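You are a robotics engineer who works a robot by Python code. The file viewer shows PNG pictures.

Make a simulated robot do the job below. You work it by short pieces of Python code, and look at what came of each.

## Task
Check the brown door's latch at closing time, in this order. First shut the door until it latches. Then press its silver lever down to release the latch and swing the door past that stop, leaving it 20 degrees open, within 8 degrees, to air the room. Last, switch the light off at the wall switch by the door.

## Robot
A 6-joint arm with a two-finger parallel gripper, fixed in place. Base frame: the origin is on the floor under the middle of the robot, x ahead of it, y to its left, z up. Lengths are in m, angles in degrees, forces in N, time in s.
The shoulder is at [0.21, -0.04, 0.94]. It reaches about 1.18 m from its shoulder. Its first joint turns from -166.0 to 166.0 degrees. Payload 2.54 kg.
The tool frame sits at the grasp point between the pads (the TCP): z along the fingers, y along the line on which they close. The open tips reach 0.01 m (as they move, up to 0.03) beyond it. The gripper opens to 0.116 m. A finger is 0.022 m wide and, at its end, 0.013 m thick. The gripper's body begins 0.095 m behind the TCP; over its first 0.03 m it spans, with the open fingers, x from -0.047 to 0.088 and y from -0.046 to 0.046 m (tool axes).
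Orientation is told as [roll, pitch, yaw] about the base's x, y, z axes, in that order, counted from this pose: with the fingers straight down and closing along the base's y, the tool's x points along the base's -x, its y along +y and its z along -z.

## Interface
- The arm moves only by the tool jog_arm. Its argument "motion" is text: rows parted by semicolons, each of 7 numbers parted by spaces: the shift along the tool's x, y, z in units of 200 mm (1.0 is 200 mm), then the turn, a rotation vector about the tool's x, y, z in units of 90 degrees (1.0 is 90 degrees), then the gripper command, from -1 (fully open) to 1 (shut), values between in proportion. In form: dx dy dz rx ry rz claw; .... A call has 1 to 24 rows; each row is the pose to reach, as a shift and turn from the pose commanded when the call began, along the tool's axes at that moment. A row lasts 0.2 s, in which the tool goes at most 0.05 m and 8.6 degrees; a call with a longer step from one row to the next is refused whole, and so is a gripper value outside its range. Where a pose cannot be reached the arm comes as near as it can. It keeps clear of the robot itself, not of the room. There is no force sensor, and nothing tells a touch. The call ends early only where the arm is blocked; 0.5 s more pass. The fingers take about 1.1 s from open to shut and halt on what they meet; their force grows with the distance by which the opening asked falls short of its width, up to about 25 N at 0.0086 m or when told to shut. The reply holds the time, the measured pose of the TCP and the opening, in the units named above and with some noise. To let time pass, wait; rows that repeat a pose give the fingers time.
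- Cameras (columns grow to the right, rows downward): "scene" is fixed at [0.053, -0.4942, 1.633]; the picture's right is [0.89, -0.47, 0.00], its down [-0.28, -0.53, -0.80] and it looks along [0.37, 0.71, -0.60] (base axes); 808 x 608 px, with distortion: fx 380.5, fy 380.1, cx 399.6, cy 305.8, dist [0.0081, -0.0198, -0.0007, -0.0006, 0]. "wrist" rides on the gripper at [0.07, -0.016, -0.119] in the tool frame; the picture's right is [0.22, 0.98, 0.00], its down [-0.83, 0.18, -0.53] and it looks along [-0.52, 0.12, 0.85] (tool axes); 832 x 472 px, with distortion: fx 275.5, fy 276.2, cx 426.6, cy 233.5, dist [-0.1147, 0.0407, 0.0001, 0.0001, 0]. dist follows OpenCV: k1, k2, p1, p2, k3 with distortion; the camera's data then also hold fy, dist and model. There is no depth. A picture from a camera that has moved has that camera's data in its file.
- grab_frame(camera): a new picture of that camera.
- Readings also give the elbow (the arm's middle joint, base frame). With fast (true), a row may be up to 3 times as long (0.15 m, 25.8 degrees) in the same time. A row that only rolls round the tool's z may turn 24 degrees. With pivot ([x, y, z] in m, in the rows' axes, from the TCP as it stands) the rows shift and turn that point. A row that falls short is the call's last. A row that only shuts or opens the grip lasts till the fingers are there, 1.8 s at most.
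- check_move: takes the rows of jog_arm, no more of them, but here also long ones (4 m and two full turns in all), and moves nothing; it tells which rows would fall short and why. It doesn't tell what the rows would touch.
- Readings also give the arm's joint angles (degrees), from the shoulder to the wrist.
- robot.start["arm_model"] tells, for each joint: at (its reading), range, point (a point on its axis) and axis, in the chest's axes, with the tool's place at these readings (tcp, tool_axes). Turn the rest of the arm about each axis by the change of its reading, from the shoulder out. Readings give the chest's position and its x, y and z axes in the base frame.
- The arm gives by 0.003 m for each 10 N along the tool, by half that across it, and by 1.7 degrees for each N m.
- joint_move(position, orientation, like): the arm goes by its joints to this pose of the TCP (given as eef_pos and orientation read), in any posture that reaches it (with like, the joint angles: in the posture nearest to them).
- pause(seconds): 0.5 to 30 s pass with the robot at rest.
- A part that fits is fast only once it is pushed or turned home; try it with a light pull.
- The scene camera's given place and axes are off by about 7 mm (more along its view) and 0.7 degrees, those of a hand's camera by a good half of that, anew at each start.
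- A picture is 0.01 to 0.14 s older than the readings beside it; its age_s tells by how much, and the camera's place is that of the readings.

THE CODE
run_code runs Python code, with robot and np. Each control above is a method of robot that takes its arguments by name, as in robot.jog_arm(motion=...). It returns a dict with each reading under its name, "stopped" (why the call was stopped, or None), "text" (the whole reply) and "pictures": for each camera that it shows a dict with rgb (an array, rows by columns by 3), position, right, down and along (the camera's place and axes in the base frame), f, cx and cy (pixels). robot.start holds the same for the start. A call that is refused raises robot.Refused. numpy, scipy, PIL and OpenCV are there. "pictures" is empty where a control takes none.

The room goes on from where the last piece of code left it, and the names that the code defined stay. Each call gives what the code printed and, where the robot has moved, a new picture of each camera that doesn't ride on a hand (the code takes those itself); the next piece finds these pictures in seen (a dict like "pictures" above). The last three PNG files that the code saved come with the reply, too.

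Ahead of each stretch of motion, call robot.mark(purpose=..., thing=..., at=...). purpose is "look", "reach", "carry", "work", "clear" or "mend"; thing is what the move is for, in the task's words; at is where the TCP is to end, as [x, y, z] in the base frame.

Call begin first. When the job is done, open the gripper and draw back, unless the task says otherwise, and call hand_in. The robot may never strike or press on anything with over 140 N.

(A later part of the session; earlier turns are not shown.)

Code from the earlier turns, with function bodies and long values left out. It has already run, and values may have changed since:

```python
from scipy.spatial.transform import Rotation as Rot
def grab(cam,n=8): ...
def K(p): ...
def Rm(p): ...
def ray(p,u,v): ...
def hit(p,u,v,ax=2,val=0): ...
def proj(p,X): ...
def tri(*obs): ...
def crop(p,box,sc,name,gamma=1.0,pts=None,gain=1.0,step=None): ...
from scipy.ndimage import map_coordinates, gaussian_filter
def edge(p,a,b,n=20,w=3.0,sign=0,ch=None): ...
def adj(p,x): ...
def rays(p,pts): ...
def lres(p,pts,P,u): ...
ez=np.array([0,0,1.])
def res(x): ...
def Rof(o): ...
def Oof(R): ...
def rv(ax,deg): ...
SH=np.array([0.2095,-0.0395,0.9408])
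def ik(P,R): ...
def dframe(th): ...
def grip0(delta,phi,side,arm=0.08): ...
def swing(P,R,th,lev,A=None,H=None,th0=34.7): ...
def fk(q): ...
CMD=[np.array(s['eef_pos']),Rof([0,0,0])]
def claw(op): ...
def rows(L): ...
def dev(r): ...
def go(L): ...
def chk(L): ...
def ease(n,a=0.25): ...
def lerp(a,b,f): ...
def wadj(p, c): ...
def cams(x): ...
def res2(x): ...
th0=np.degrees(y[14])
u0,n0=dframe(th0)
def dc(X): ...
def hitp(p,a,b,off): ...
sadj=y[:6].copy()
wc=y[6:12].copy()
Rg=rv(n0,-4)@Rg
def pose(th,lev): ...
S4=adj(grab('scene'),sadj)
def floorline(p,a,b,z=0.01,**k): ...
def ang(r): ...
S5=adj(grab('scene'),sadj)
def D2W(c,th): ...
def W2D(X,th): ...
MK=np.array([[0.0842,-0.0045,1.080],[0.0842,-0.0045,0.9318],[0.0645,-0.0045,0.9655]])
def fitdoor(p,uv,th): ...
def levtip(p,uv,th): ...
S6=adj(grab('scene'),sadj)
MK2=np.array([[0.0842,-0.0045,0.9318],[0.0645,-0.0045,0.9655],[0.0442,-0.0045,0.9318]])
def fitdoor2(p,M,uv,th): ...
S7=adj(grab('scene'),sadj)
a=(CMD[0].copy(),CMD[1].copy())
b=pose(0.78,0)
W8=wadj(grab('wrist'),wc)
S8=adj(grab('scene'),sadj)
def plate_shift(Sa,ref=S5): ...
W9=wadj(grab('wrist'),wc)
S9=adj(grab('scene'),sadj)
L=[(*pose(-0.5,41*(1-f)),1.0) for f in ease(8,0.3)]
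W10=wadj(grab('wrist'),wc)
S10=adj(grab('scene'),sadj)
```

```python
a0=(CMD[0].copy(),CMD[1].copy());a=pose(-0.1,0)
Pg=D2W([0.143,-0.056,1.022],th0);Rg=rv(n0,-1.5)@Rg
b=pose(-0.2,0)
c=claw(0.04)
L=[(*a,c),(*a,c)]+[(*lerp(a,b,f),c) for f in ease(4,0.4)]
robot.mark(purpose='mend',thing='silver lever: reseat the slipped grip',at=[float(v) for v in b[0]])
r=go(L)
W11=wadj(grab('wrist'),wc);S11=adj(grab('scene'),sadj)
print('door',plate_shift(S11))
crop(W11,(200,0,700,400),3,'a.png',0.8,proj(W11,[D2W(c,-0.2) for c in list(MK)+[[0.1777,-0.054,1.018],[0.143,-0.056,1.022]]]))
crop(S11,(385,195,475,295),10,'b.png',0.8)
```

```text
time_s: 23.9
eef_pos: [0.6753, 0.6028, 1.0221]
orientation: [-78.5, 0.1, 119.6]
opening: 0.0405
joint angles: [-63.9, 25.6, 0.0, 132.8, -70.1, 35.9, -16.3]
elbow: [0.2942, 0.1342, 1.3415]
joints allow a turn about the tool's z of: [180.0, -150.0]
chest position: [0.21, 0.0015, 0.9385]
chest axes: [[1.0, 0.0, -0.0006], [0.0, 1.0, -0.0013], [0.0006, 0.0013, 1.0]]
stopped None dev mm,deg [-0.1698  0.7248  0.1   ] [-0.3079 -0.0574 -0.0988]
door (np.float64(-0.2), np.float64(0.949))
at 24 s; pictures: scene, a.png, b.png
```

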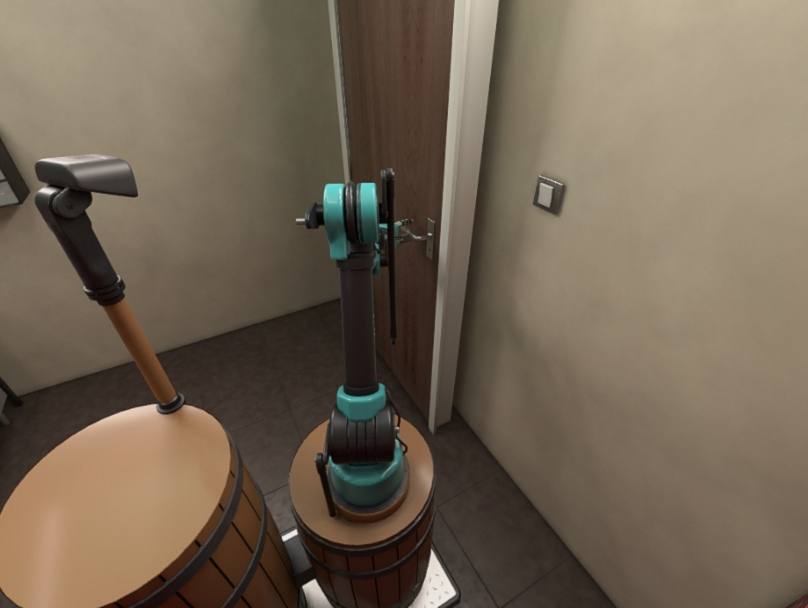

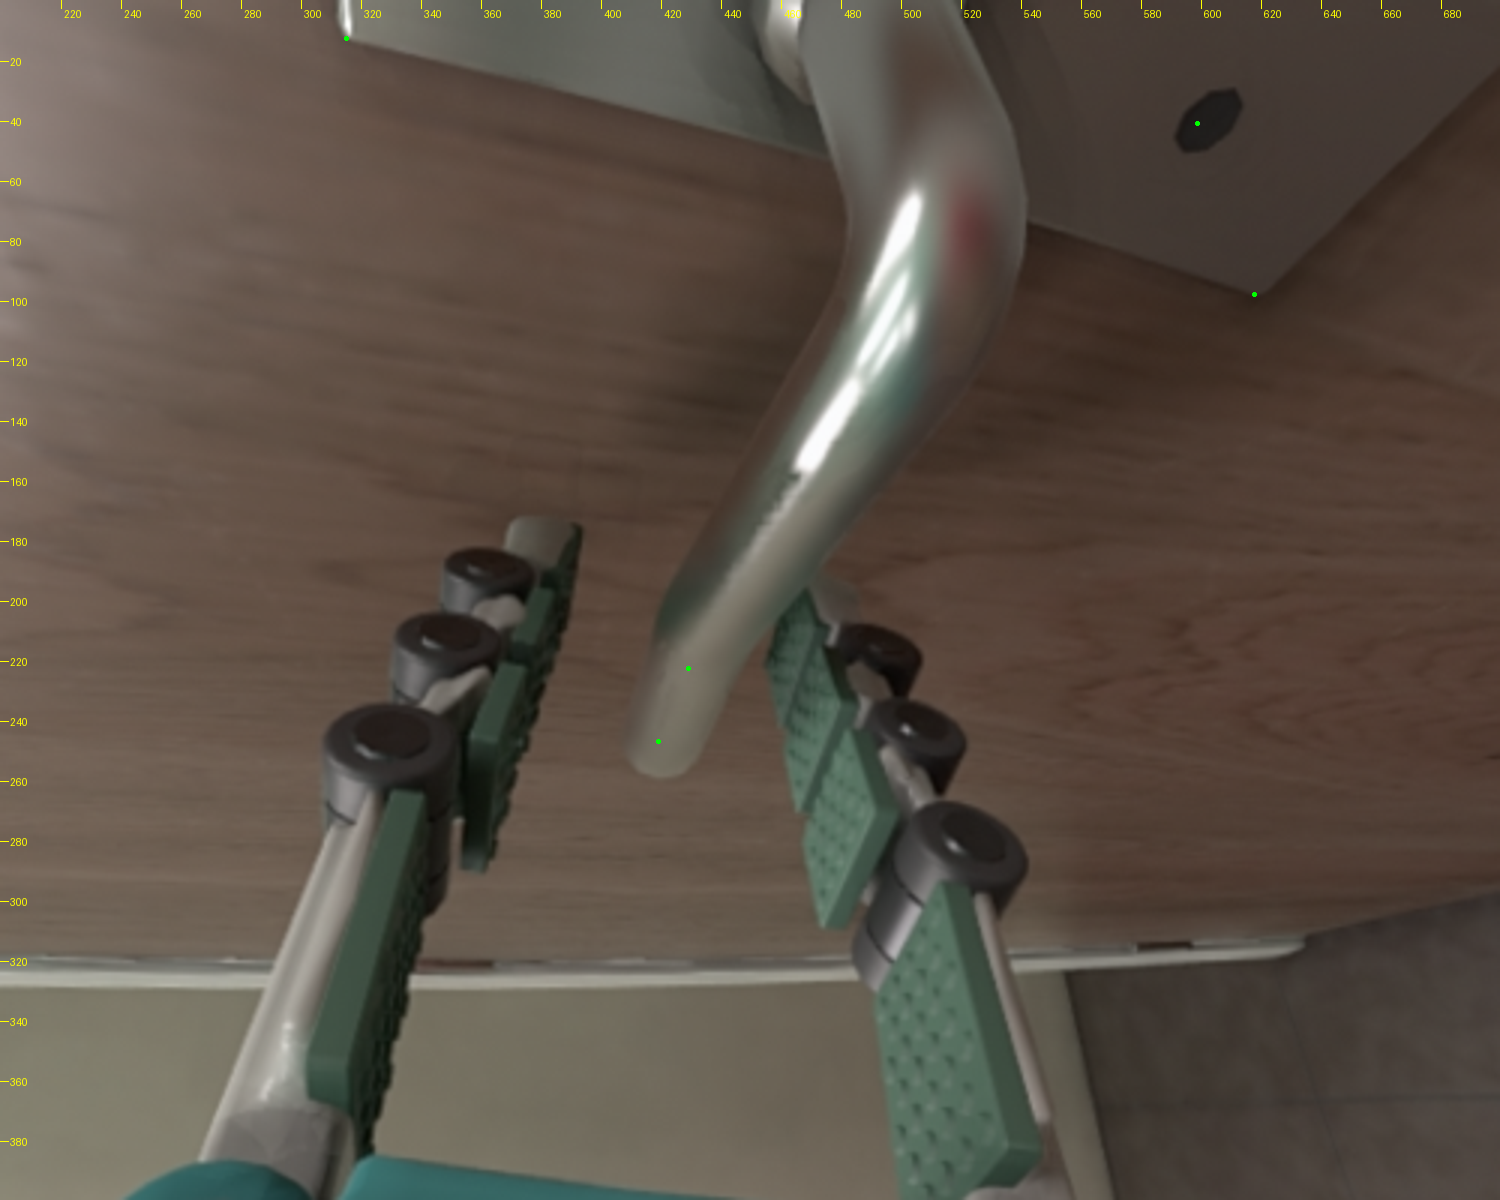

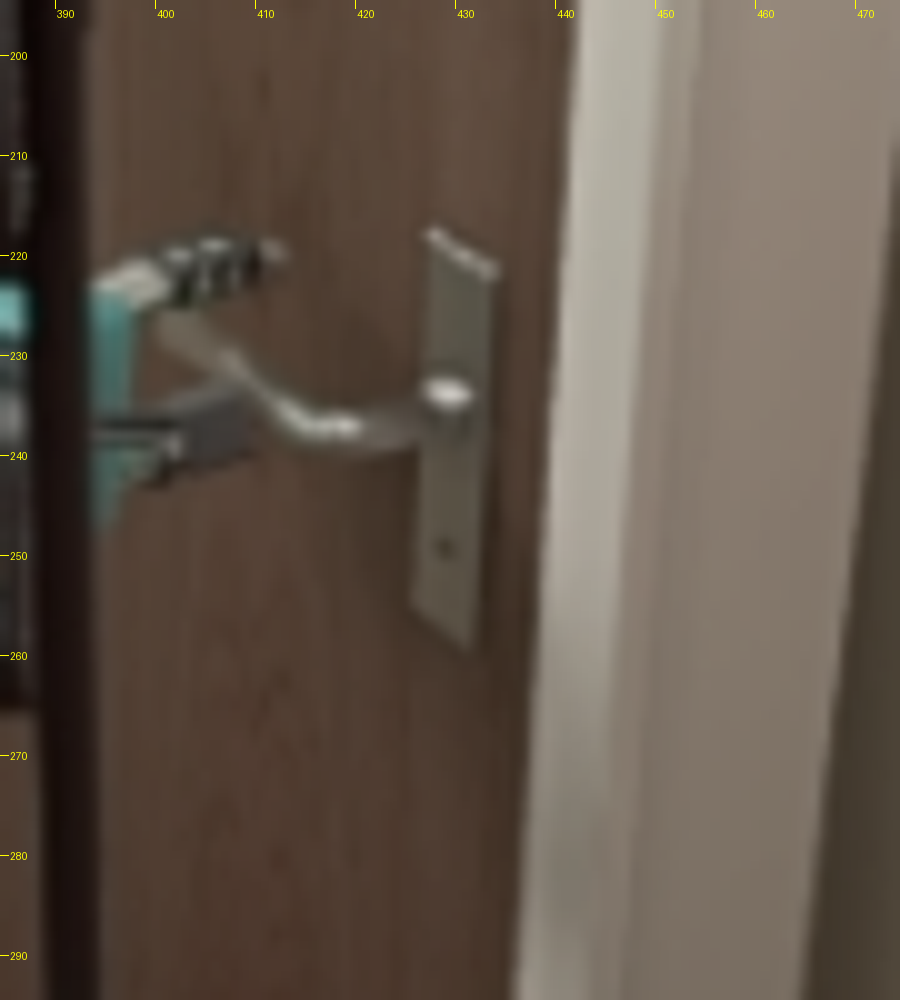

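```python
robot.mark(purpose='work',thing='brown door: try the latch with a light pull',at=[float(v) for v in pose(0.45,0)[0]])
r=go([(CMD[0].copy(),CMD[1].copy(),1.0)])
r=go([(*pose(-0.2+0.65*f,0),1.0) for f in (0.35,0.8,1.0)])
W12=wadj(grab('wrist'),wc);S12=adj(grab('scene'),sadj)
print('door',plate_shift(S12))
crop(W12,(200,0,700,400),3,'a.png',0.8,proj(W12,[D2W(c,-0.2) for c in MK]))
```

```text
time_s: 24.8
eef_pos: [0.6743, 0.602, 1.0211]
orientation: [-78.4, 0.2, 119.7]
opening: 0.0154
joint angles: [-63.9, 25.6, 0.0, 133.0, -69.9, 35.9, -16.6]
elbow: [0.2925, 0.1353, 1.3438]
joints allow a turn about the tool's z of: [180.0, -150.0]
chest position: [0.2102, 0.0019, 0.9384]
chest axes: [[1.0, 0.0, -0.0009], [0.0, 1.0, -0.0017], [0.0009, 0.0017, 1.0]]
stopped None dev mm,deg [-1.1698 -0.0752 -0.9   ] [-0.4442 -0.0203  0.0011]
time_s: 25.6
eef_pos: [0.6734, 0.6028, 1.0208]
orientation: [-78.3, 0.4, 119.1]
opening: 0.0154
joint angles: [-64.3, 25.6, 0.0, 132.8, -70.4, 37.0, -16.3]
elbow: [0.2959, 0.1352, 1.3412]
joints allow a turn about the tool's z of: [180.0, -150.0]
chest position: [0.2107, 0.0018, 0.9383]
chest axes: [[1.0, -0.0002, -0.0013], [0.0002, 1.0, -0.0017], [0.0013, 0.0017, 1.0]]
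stopped None dev mm,deg [ 5.164   0.1332 -1.2   ] [-0.6678 -0.0252  0.0506]
door (np.float64(-0.04), np.float64(0.965))
at 26 s; pictures: scene, a.png
```

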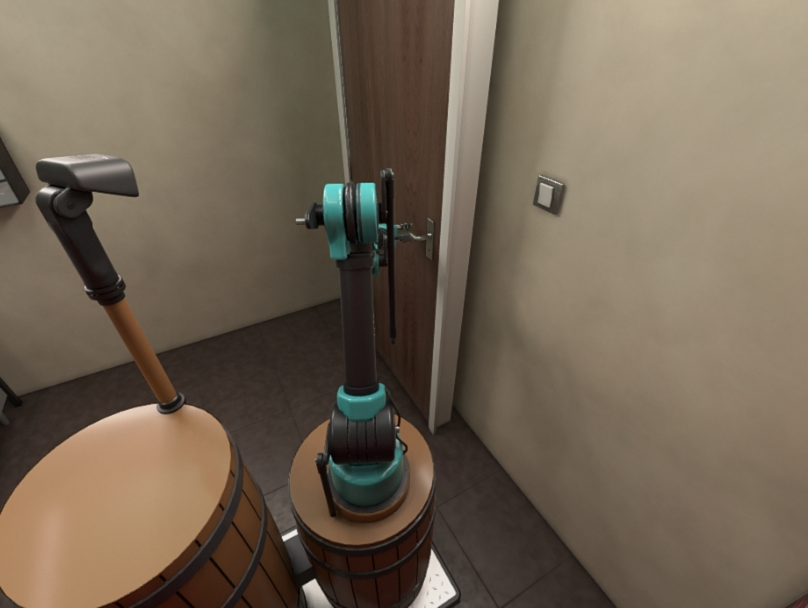

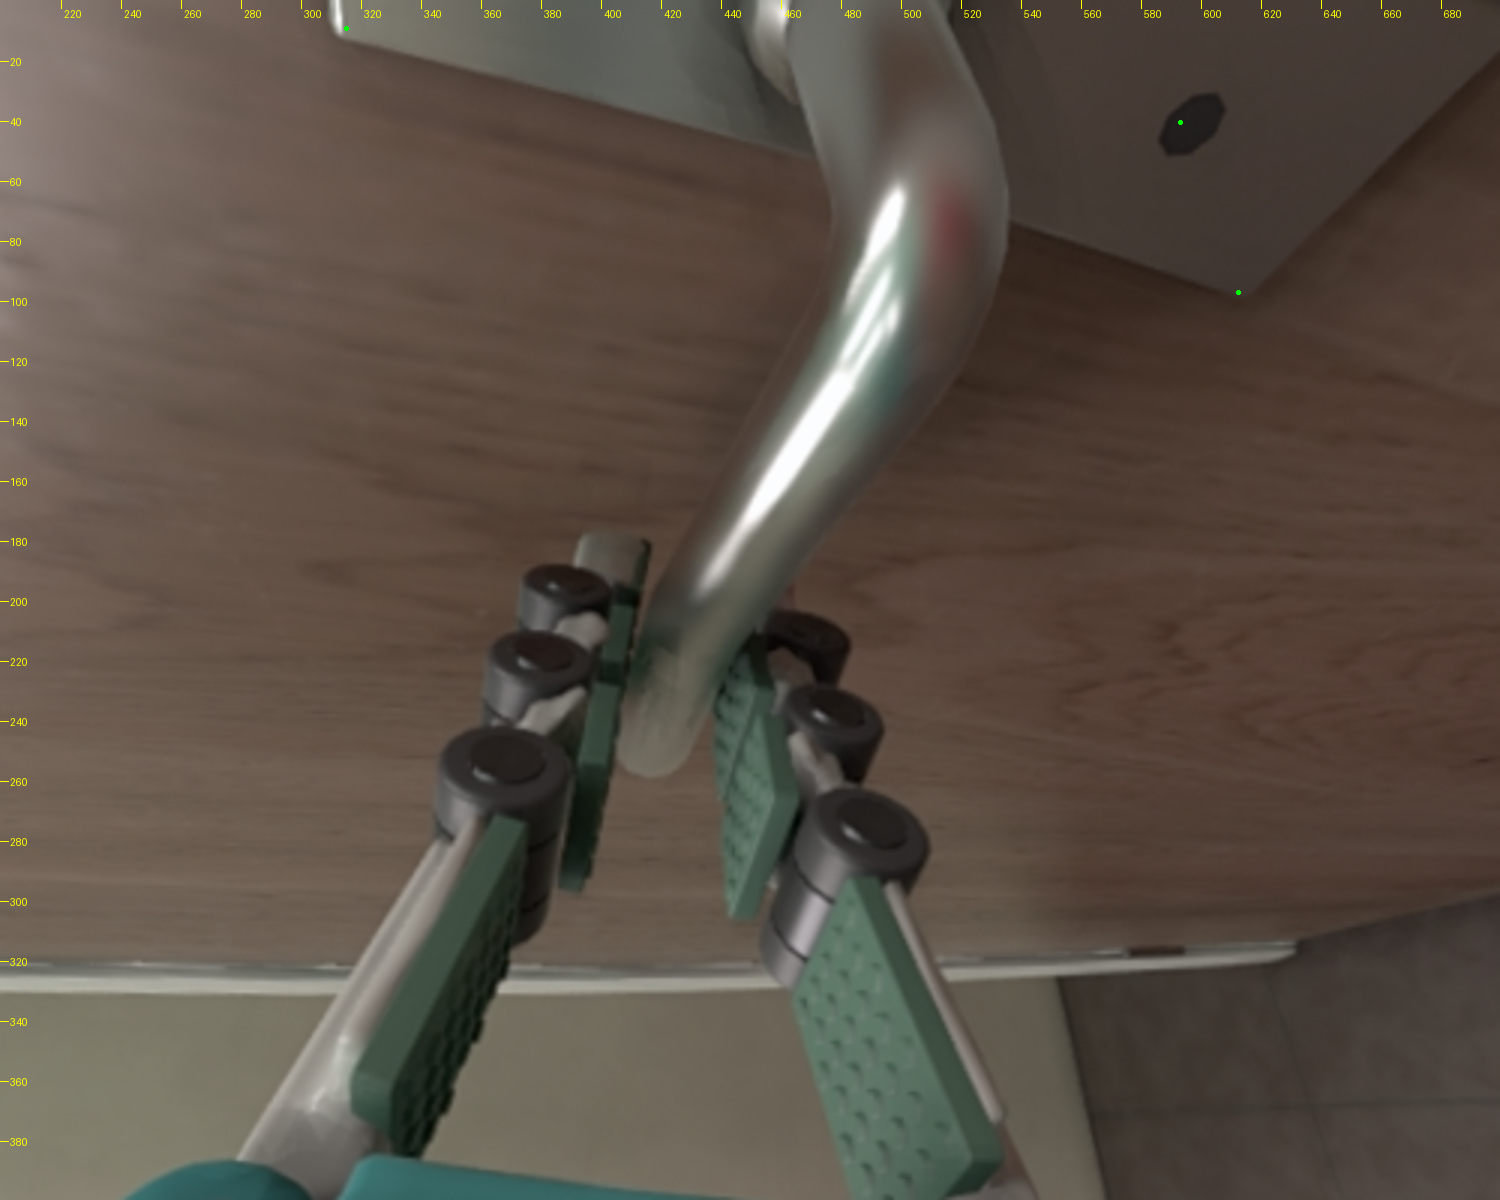

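```python
L=[]
for i,f in enumerate(ease(8,0.3)):
    L.append((*pose(-0.1+0.55*max(0,1-(i+1)/2),42*f),1.0))
L+=[(*pose(t,42),1.0) for t in (0.1,0.55,0.9)]
chk(L)
robot.mark(purpose='work',thing='silver lever: press it down to release the latch',at=[float(v) for v in L[-1][0]])
r=go(L)
W13=wadj(grab('wrist'),wc);S13=adj(grab('scene'),sadj)
print('door',plate_shift(S13))
crop(W13,(0,0,832,472),2,'a.png',0.8,proj(W13,[D2W(c,0.9) for c in MK2]))
```

```text
11 rows, max step [np.float64(0.009251943287814325), np.float64(6.713798424611973)]
every row is in reach
time_s: 28.1
eef_pos: [0.6617, 0.5857, 0.9699]
orientation: [-54.7, 35.5, 126.4]
opening: 0.0154
joint angles: [-67.0, 28.3, 0.0, 128.4, -56.3, 57.8, -60.5]
elbow: [0.2915, 0.1538, 1.3314]
joints allow a turn about the tool's z of: [230.0, -110.0]
chest position: [0.21, 0.0019, 0.9385]
chest axes: [[1.0, -0.0001, -0.0006], [0.0001, 1.0, -0.0018], [0.0006, 0.0018, 1.0]]
stopped None dev mm,deg [-1.2187  2.5301  0.8897] [-0.072  -0.0042  0.0879]
door (np.float64(0.9), np.float64(0.937))
at 28 s; pictures: scene, a.png
```

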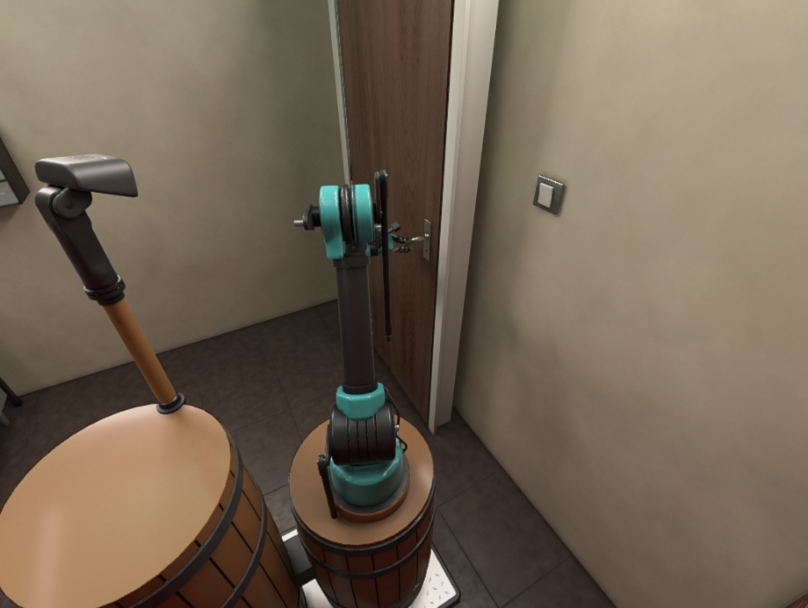

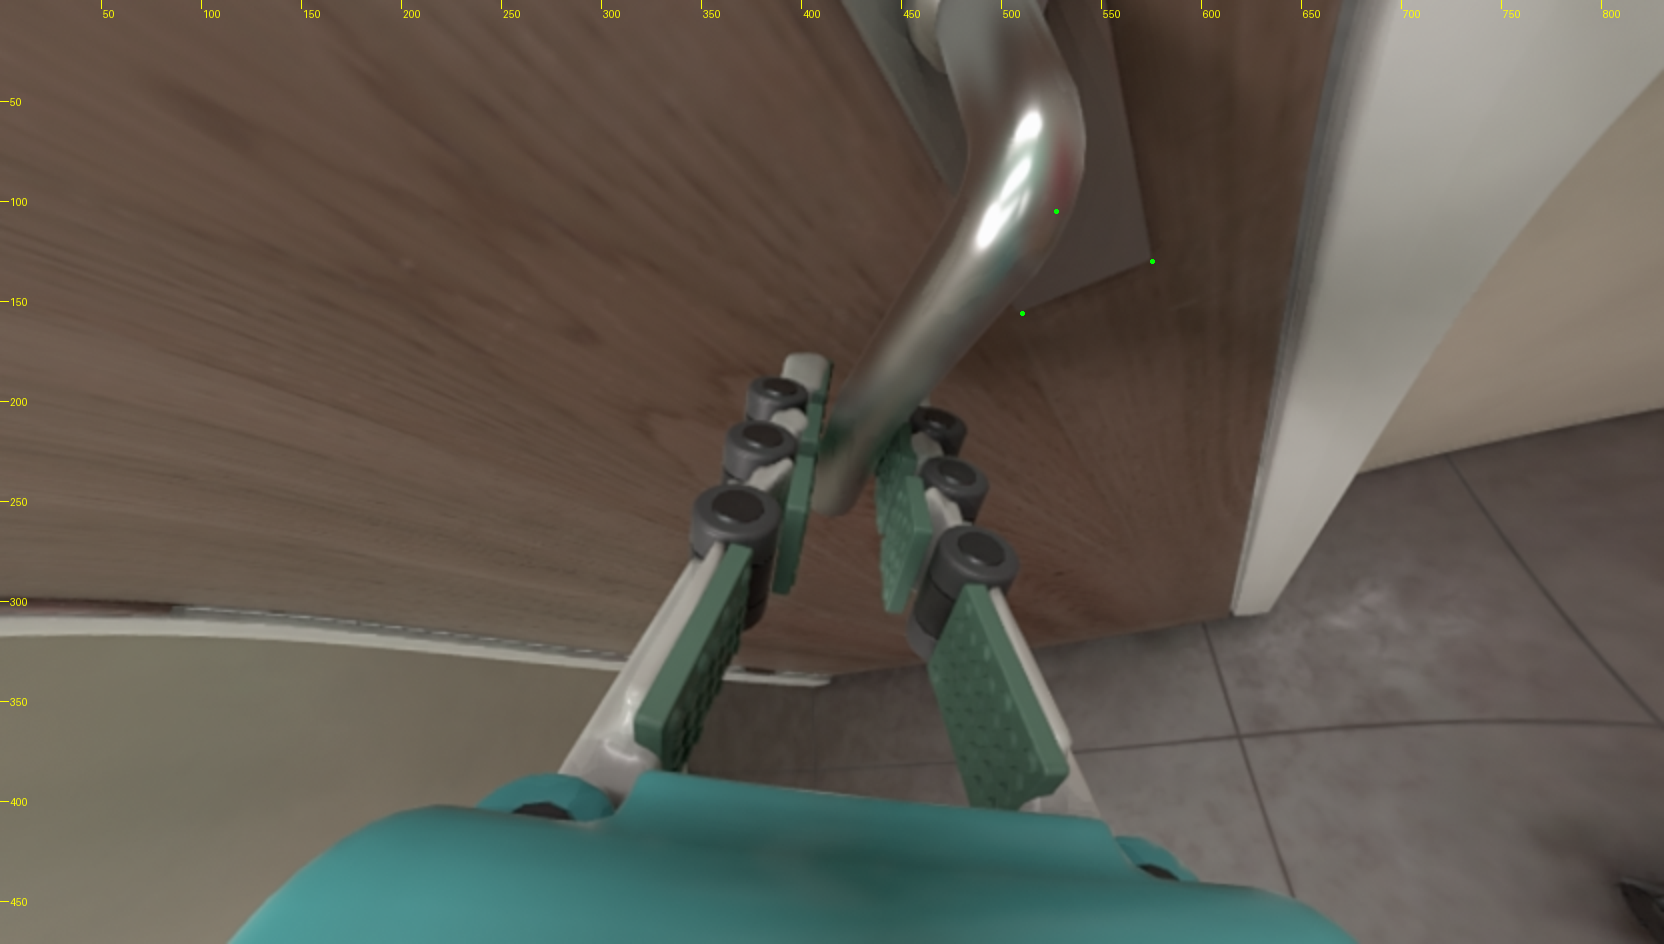

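```python
n=14;fs=ease(n,0.3);ths=0.9+(19.8-0.9)*fs
lv=np.r_[[42]*4,42*(1-ease(9,0.3)),0]
L=[(*pose(t,l),1.0) for t,l in zip(ths,lv)]
print(np.c_[ths,lv].round(1).tolist());chk(L)
robot.mark(purpose='work',thing='brown door: swing it to 20 degrees open',at=[float(v) for v in L[-1][0]])
r=go(L);print('by hand',ang(r))
W14=wadj(grab('wrist'),wc);S14=adj(grab('scene'),sadj)
crop(W14,(0,0,832,472),2,'a.png',0.8,proj(W14,[D2W(c,19.8) for c in list(MK)+[[0.7,0,.01],[0.5,0,.01],[0.35,0,.01]]]))
crop(S14,(515,160,580,225),14,'c.png',0.9)
```

```text
[[1.2, 42.0], [2.1, 42.0], [3.5, 42.0], [5.2, 42.0], [6.9, 40.3], [8.6, 35.8], [10.4, 29.9], [12.1, 24.0], [13.8, 18.0], [15.5, 12.0], [17.2, 6.2], [18.6, 1.7], [19.5, 0.0], [19.8, 0.0]]
14 rows, max step [np.float64(0.021552475476651636), np.float64(6.212299537910339)]
every row is in reach
time_s: 31.2
eef_pos: [0.4605, 0.6581, 1.0214]
orientation: [-78.0, 0.4, 99.8]
opening: 0.0148
joint angles: [-88.9, 32.9, 0.0, 127.4, -77.9, 79.5, -2.5]
elbow: [0.2171, 0.2012, 1.3166]
joints allow a turn about the tool's z of: [170.0, -170.0]
chest position: [0.2114, 0.0013, 0.939]
chest axes: [[1.0, 0.0, -0.0007], [0.0, 1.0, -0.0024], [0.0007, 0.0024, 1.0]]
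stopped None dev mm,deg [ 0.2866  0.9549 -0.6   ] [-0.6893  0.4928  0.1   ]
by hand 19.811892838127058
at 31 s; pictures: scene, a.png, c.png
```

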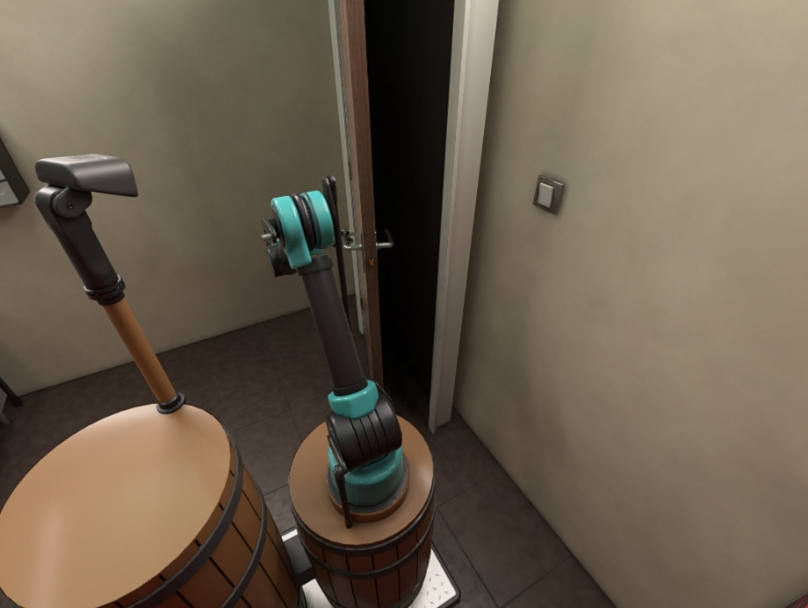

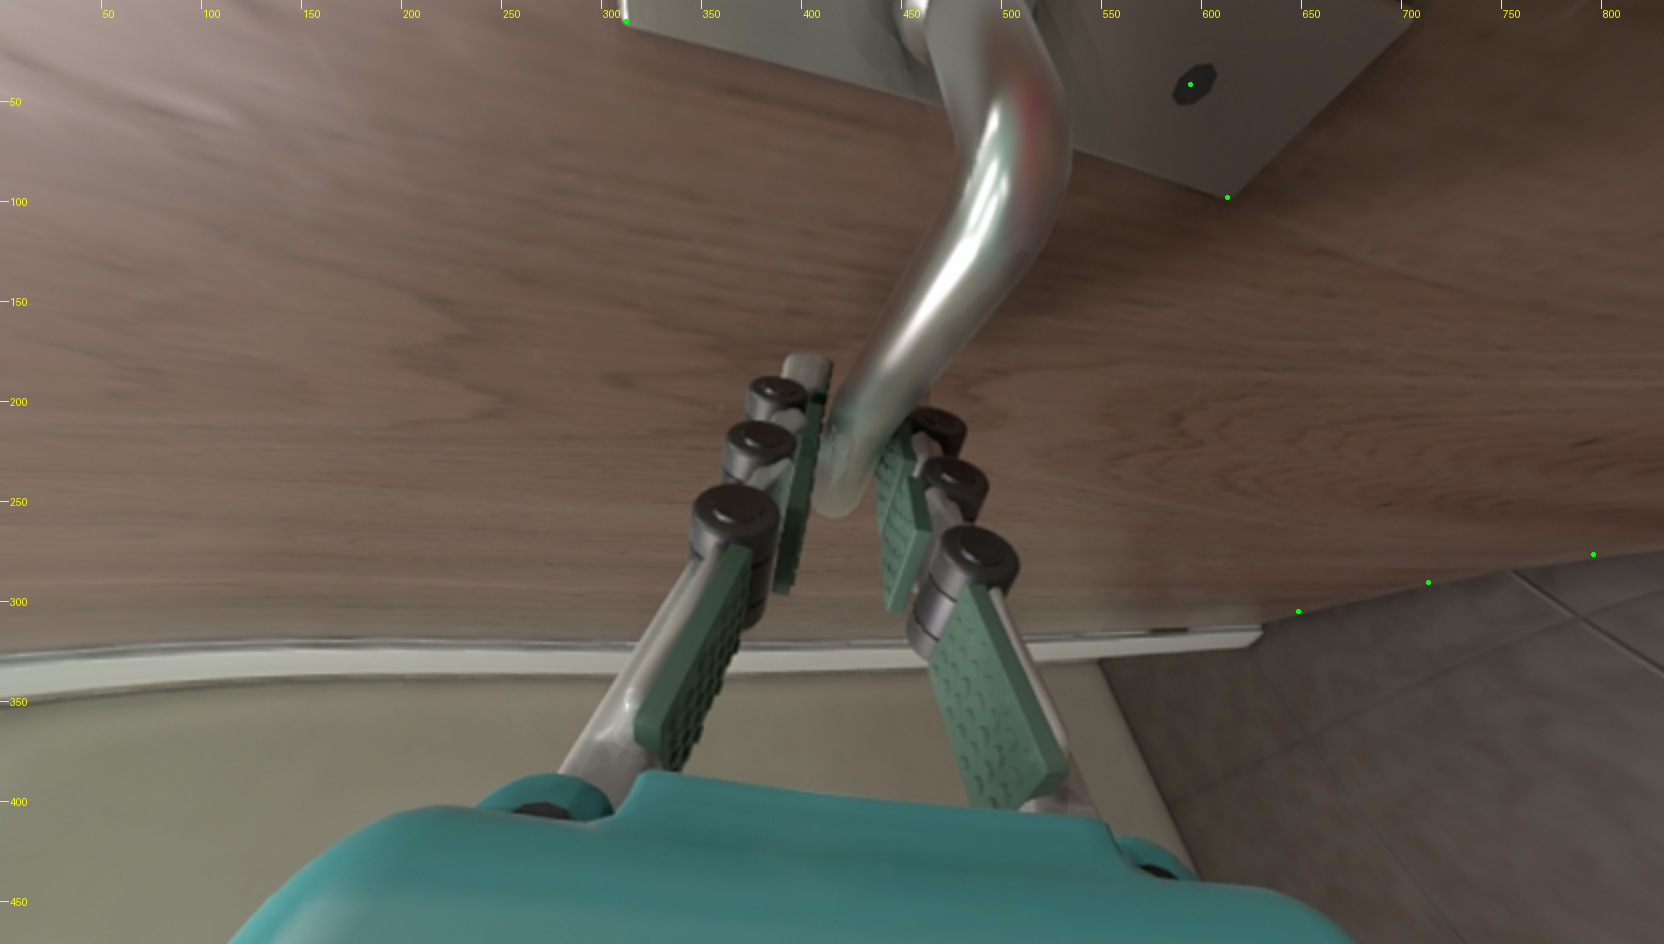

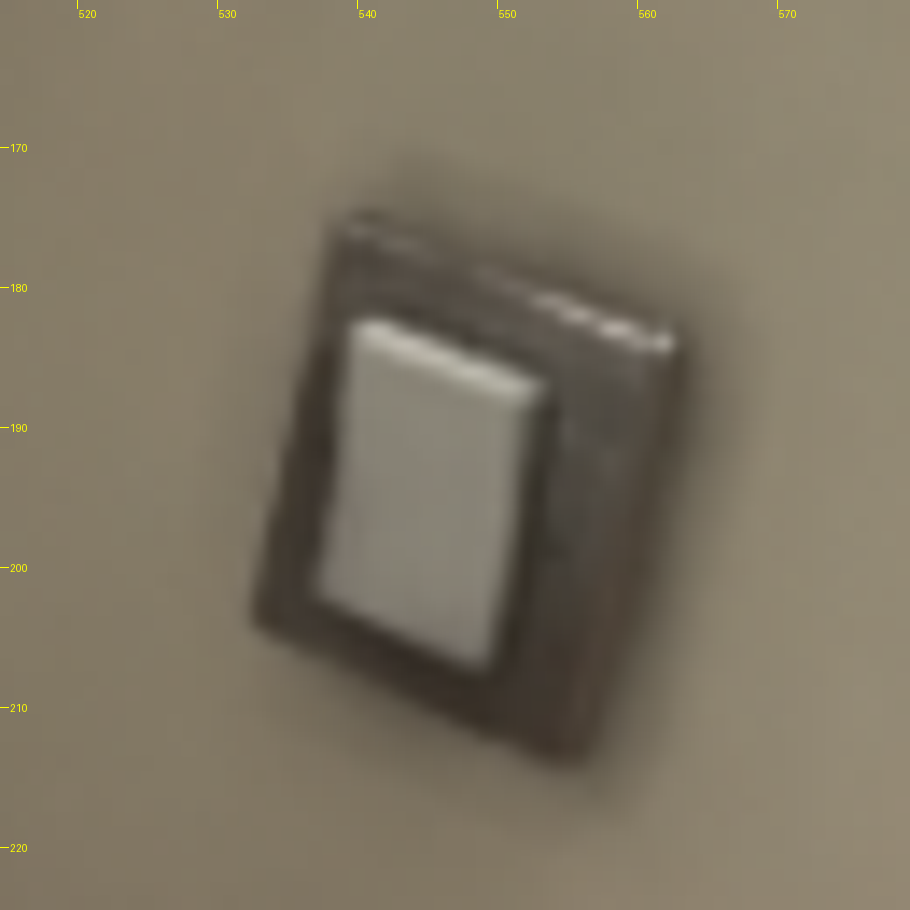

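```python
from scipy.interpolate import CubicSpline
floorline(W14,(645,308),(825,275),n=30,w=4)
for xx in (0.885,0.89):
    print(xx,'rocker',[hit(S14,*q,0,xx) for q in[(539.5,183.5),(552,188.5),(549.3,207.3),(537,202)]])
print('plate',[hit(S14,*q,0,0.892) for q in[(538,175.5),(562,184),(555,214),(532.5,204)]])
Pa,Ra=CMD[0].copy(),CMD[1].copy()
zs=np.array([np.cos(np.radians(12)),0,-np.sin(np.radians(12))]);xs=np.array([0,-1.,0]);Rs=np.c_[xs,np.cross(zs,xs),zs]
Ppre=np.array([0.775,0.212,1.262])
wp=np.array([Pa,Pa-0.035*Ra[:,2],Pa-0.075*Ra[:,2]+[0,-0.006,0.006],[0.35,0.565,1.085],[0.375,0.44,1.15],[0.48,0.315,1.21],[0.63,0.235,1.25],Ppre])
d=np.r_[0,np.cumsum(np.linalg.norm(np.diff(wp,axis=0),axis=1))];cs=CubicSpline(d,wp);print(d[-1])
tt=np.linspace(0,d[-1],1000);arc=np.r_[0,np.cumsum(np.linalg.norm(np.diff(cs(tt),axis=0),axis=1))]
L2=[(Pa,Ra,claw(0.045))]*2
for f in ease(22,0.18):
    sarc=f*arc[-1];P=cs(np.interp(sarc,arc,tt));g=np.clip((sarc-0.07)/(arc[-1]-0.1),0,1)
    L2.append((P,lerp((Pa,Ra),(Pa,Rs),g)[1],claw(0.045*(1-np.clip((sarc-0.25)/0.3,0,1)))))
def clear(P,R):
    pts=[(P+0.022*R[:,2]+k*0.03*R[:,1],0.012) for k in(-1,1)]+[(P-k*R[:,2],rr) for k,rr in[(0.04,0.04),(0.1,0.055),(0.17,0.055),(0.245,0.075)]]+[(P+R@[0.07,-0.016,-0.119],0.035)]
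    w=P-0.245*R[:,2];q=ik(P,R)[0];az=np.radians(-q[0]);rho=np.array([np.cos(az),np.sin(az),0])
    el=SH+0.445*(rho*np.sin(np.radians(q[1]))+ez*np.cos(np.radians(q[1])))
    pts+=[(w-0.1*rho+(el-w+0.1*rho)*k,0.09) for k in(0,.33,.66,1)]
    md=ml=9
    for X,rr in pts:
        c=W2D(X,19.8);md=min(md,np.hypot(max(0,-c[0]),max(0,-c[1],c[1]-0.04))-rr,np.hypot(max(0,0.715-X[0]),max(0,0.40-X[1]))-rr)
        for nn in(-0.056,0.095): ml=min(ml,np.linalg.norm(c-[np.clip(c[0],0.064,0.18),nn,1.022])-rr-0.009)
    return round(md,3),round(ml,3)
for P,R,c in L2[1:]: print(P,ik(P,R)[0],clear(P,R),round(c,2))
chk(L2)
```

```text
30 [0.6221 0.9537 0.01  ] angle 19.76116207595563 rms 0.0006863800667760782 x at y=.46 0.44469941265670493
0.885 rocker [array([0.885 , 0.231 , 1.2654]), array([0.885 , 0.1858, 1.2657]), array([0.885 , 0.18  , 1.2152]), array([0.885 , 0.2258, 1.2143])]
0.89 rocker [array([0.89  , 0.2354, 1.2632]), array([0.89  , 0.1899, 1.2635]), array([0.89  , 0.1841, 1.2127]), array([0.89  , 0.2301, 1.2118])]
plate [array([0.892 , 0.2483, 1.2812]), array([0.892 , 0.1636, 1.2834]), array([0.892 , 0.1618, 1.2011]), array([0.892 , 0.2464, 1.1997])]
0.8098682965629789
[0.4602 0.6571 1.022 ] [-88.8  33.3 127.8 -78.4  79.3  -2. ] (np.float64(0.02), np.float64(-0.014)) 0.22
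[0.452  0.6556 1.0233] [-89.5  33.  127.8 -78.4  80.   -1.8] (np.float64(0.027), np.float64(-0.007)) 0.22
[0.429  0.6518 1.0283] [-91.5  32.3 127.5 -78.5  81.9  -1.4] (np.float64(0.048), np.float64(0.01)) 0.22
[0.3962 0.6431 1.0389] [-94.5  30.7 126.7 -78.6  84.8  -0.8] (np.float64(0.075), np.float64(0.024)) 0.22
[0.3677 0.6188 1.0562] [-97.2  27.4 125.8 -78.6  88.1  -0.2] (np.float64(0.094), np.float64(0.039)) 0.22
[0.3533 0.5836 1.0754] [-99.1  22.7 125.1 -78.5  90.4   0.3] (np.float64(0.095), np.float64(0.047)) 0.22
[0.3486 0.5459 1.0949] [-100.1   17.5  124.1  -78.5   92.1    0.6] (np.float64(0.087), np.float64(0.066)) 0.22
[0.3515 0.5082 1.1147] [-100.5   12.   122.5  -78.4   93.     0.8] (np.float64(0.074), np.float64(0.094)) 0.22
[0.3613 0.4714 1.1339] [-100.2    6.3  120.4  -78.4   93.2    0.8] (np.float64(0.069), np.float64(0.125)) 0.3
[0.3771 0.436  1.152 ] [-99.    0.7 117.8 -78.4  92.6   0.7] (np.float64(0.076), np.float64(0.158)) 0.41
[0.3975 0.4023 1.1686] [-96.9  -4.8 114.9 -78.3  91.2   0.4] (np.float64(0.094), np.float64(0.191)) 0.52
[0.4219 0.3707 1.1837] [-93.9 -10.  111.6 -78.3  88.8  -0.1] (np.float64(0.116), np.float64(0.225)) 0.64
[0.4498 0.3414 1.1975] [-89.8 -14.7 108.3 -78.2  85.4  -0.9] (np.float64(0.134), np.float64(0.24)) 0.75
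[0.4805 0.3146 1.2102] [-84.6 -18.7 105.  -78.1  80.8  -1.8] (np.float64(0.148), np.float64(0.256)) 0.86
[0.5138 0.2905 1.2219] [-78.4 -21.6 102.1 -77.8  75.3  -3.1] (np.float64(0.164), np.float64(0.275)) 0.97
[0.5494 0.2693 1.2324] [-71.3 -23.3  99.8 -77.3  69.   -4.5] (np.float64(0.176), np.float64(0.295)) 1.0
[0.587  0.2511 1.2416] [-63.9 -23.5  98.3 -76.6  62.3  -6.3] (np.float64(0.167), np.float64(0.315)) 1.0
[0.6263 0.2362 1.2494] [-56.6 -22.4  97.6 -75.6  55.8  -8.2] (np.float64(0.162), np.float64(0.327)) 1.0
[0.667  0.2247 1.2554] [-50.  -20.   97.7 -74.3  50.  -10.2] (np.float64(0.156), np.float64(0.336)) 1.0
[0.7078 0.217  1.2595] [-44.5 -16.7  98.2 -73.   45.3 -12.1] (np.float64(0.149), np.float64(0.345)) 1.0
[0.743  0.2132 1.2615] [-40.7 -13.3  98.9 -71.9  42.1 -13.6] (np.float64(0.144), np.float64(0.353)) 1.0
[0.7667 0.2121 1.262 ] [-38.4 -10.9  99.4 -71.1  39.9 -14.7] (np.float64(0.138), np.float64(0.351)) 1.0
[0.775 0.212 1.262] [-37.7 -10.1  99.6 -70.8  39.3 -15.1] (np.float64(0.137), np.float64(0.35)) 1.0
24 rows, max step [np.float64(0.042735729312083796), np.float64(0.5790726218041171)]
every row is in reach
at 31 s; pictures: scene
```

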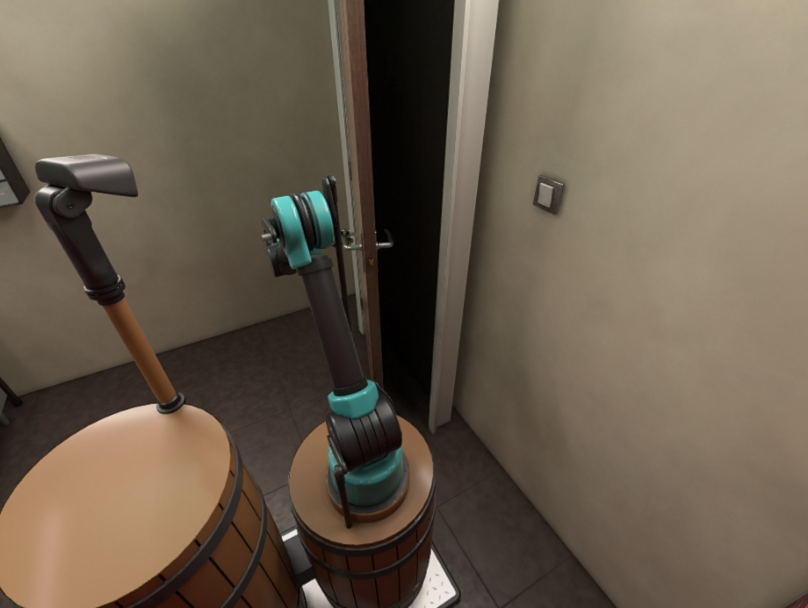

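```python
robot.mark(purpose='clear',thing='silver lever of the brown door',at=[float(v) for v in wp[2]])
r=go(L2[:1])
robot.mark(purpose='reach',thing='wall light switch',at=[float(v) for v in Ppre])
r=go(L2[2:])
W15=wadj(grab('wrist'),wc);S15=adj(grab('scene'),sadj)
pp=proj(W15,[[0.892,0.2483,1.2812],[0.892,0.1636,1.2834],[0.892,0.1618,1.2011],[0.892,0.2464,1.1997]]);print(pp)
crop(W15,(0,0,832,472),2,'a.png',0.9,pp)
```

```text
time_s: 32.2
eef_pos: [0.4607, 0.658, 1.0242]
orientation: [-78.5, -0.3, 99.7]
opening: 0.0448
joint angles: [-88.9, 32.9, 0.0, 127.4, -78.5, 79.3, -1.8]
elbow: [0.2171, 0.2012, 1.3166]
joints allow a turn about the tool's z of: [170.0, -170.0]
chest position: [0.2113, 0.0019, 0.9392]
chest axes: [[1.0, 0.0, -0.0005], [0.0, 1.0, -0.0017], [0.0005, 0.0017, 1.0]]
stopped None dev mm,deg [0.4866 0.8549 2.2   ] [0.0853 0.1185 0.0015]
time_s: 37.6
eef_pos: [0.7738, 0.2129, 1.2642]
orientation: [-77.7, -0.1, 90.0]
opening: 0.0002
joint angles: [-37.8, -10.3, 0.0, 98.9, -70.5, 39.5, -15.3]
elbow: [0.15, -0.0909, 1.3774]
joints allow a turn about the tool's z of: [180.0, -150.0]
chest position: [0.2104, -0.0006, 0.9393]
chest axes: [[1.0, 0.0, -0.0006], [0.0, 1.0, -0.0002], [0.0006, 0.0002, 1.0]]
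stopped None dev mm,deg [-1.2  0.9  2.2] [0.1    0.3    0.0003]
[[373.7589 187.7868]
 [384.4785  86.2351]
 [482.9712 104.7619]
 [457.9392 194.9807]]
at 38 s; pictures: scene, a.png
```

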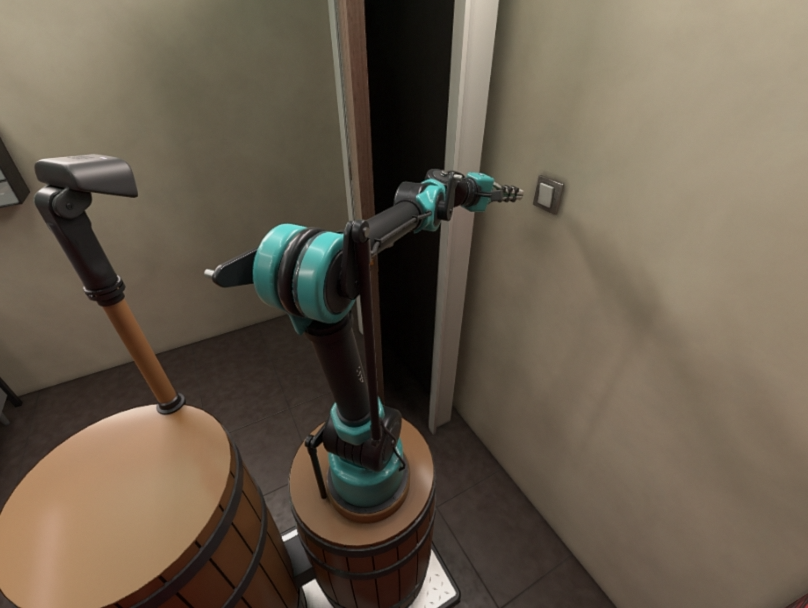

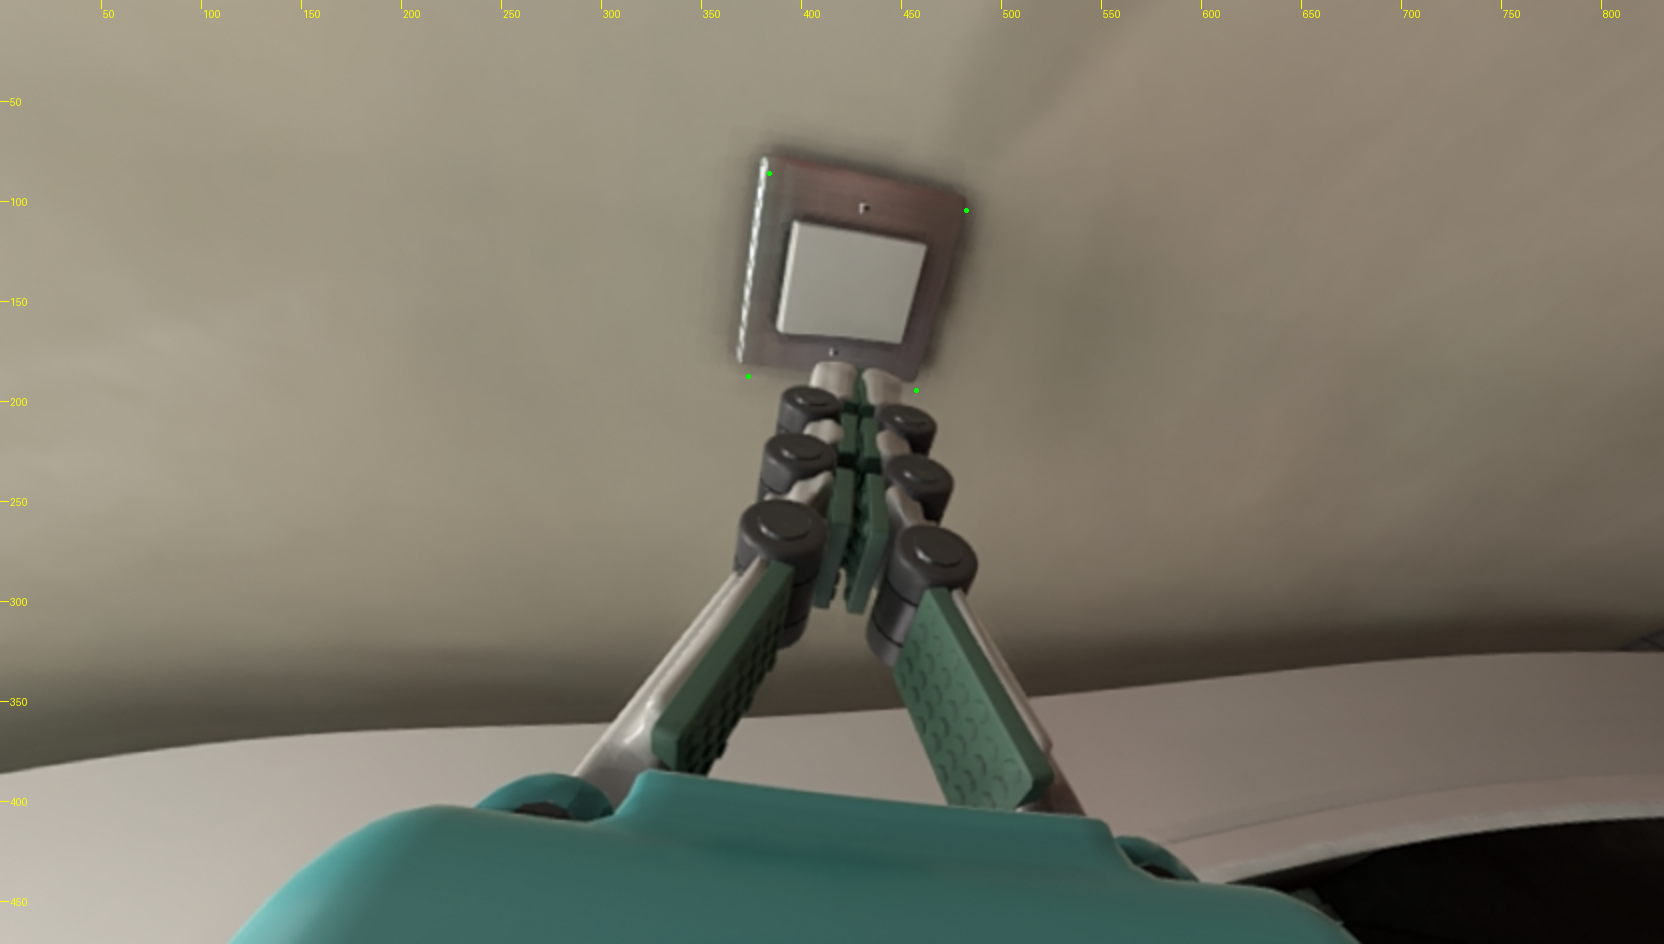

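```python
crop(W15,(355,65,500,210),9,'a.png',0.9)
crop(S15,(490,160,580,225),12,'b.png',0.9)
```

```text
at 38 s; pictures: a.png, b.png
```

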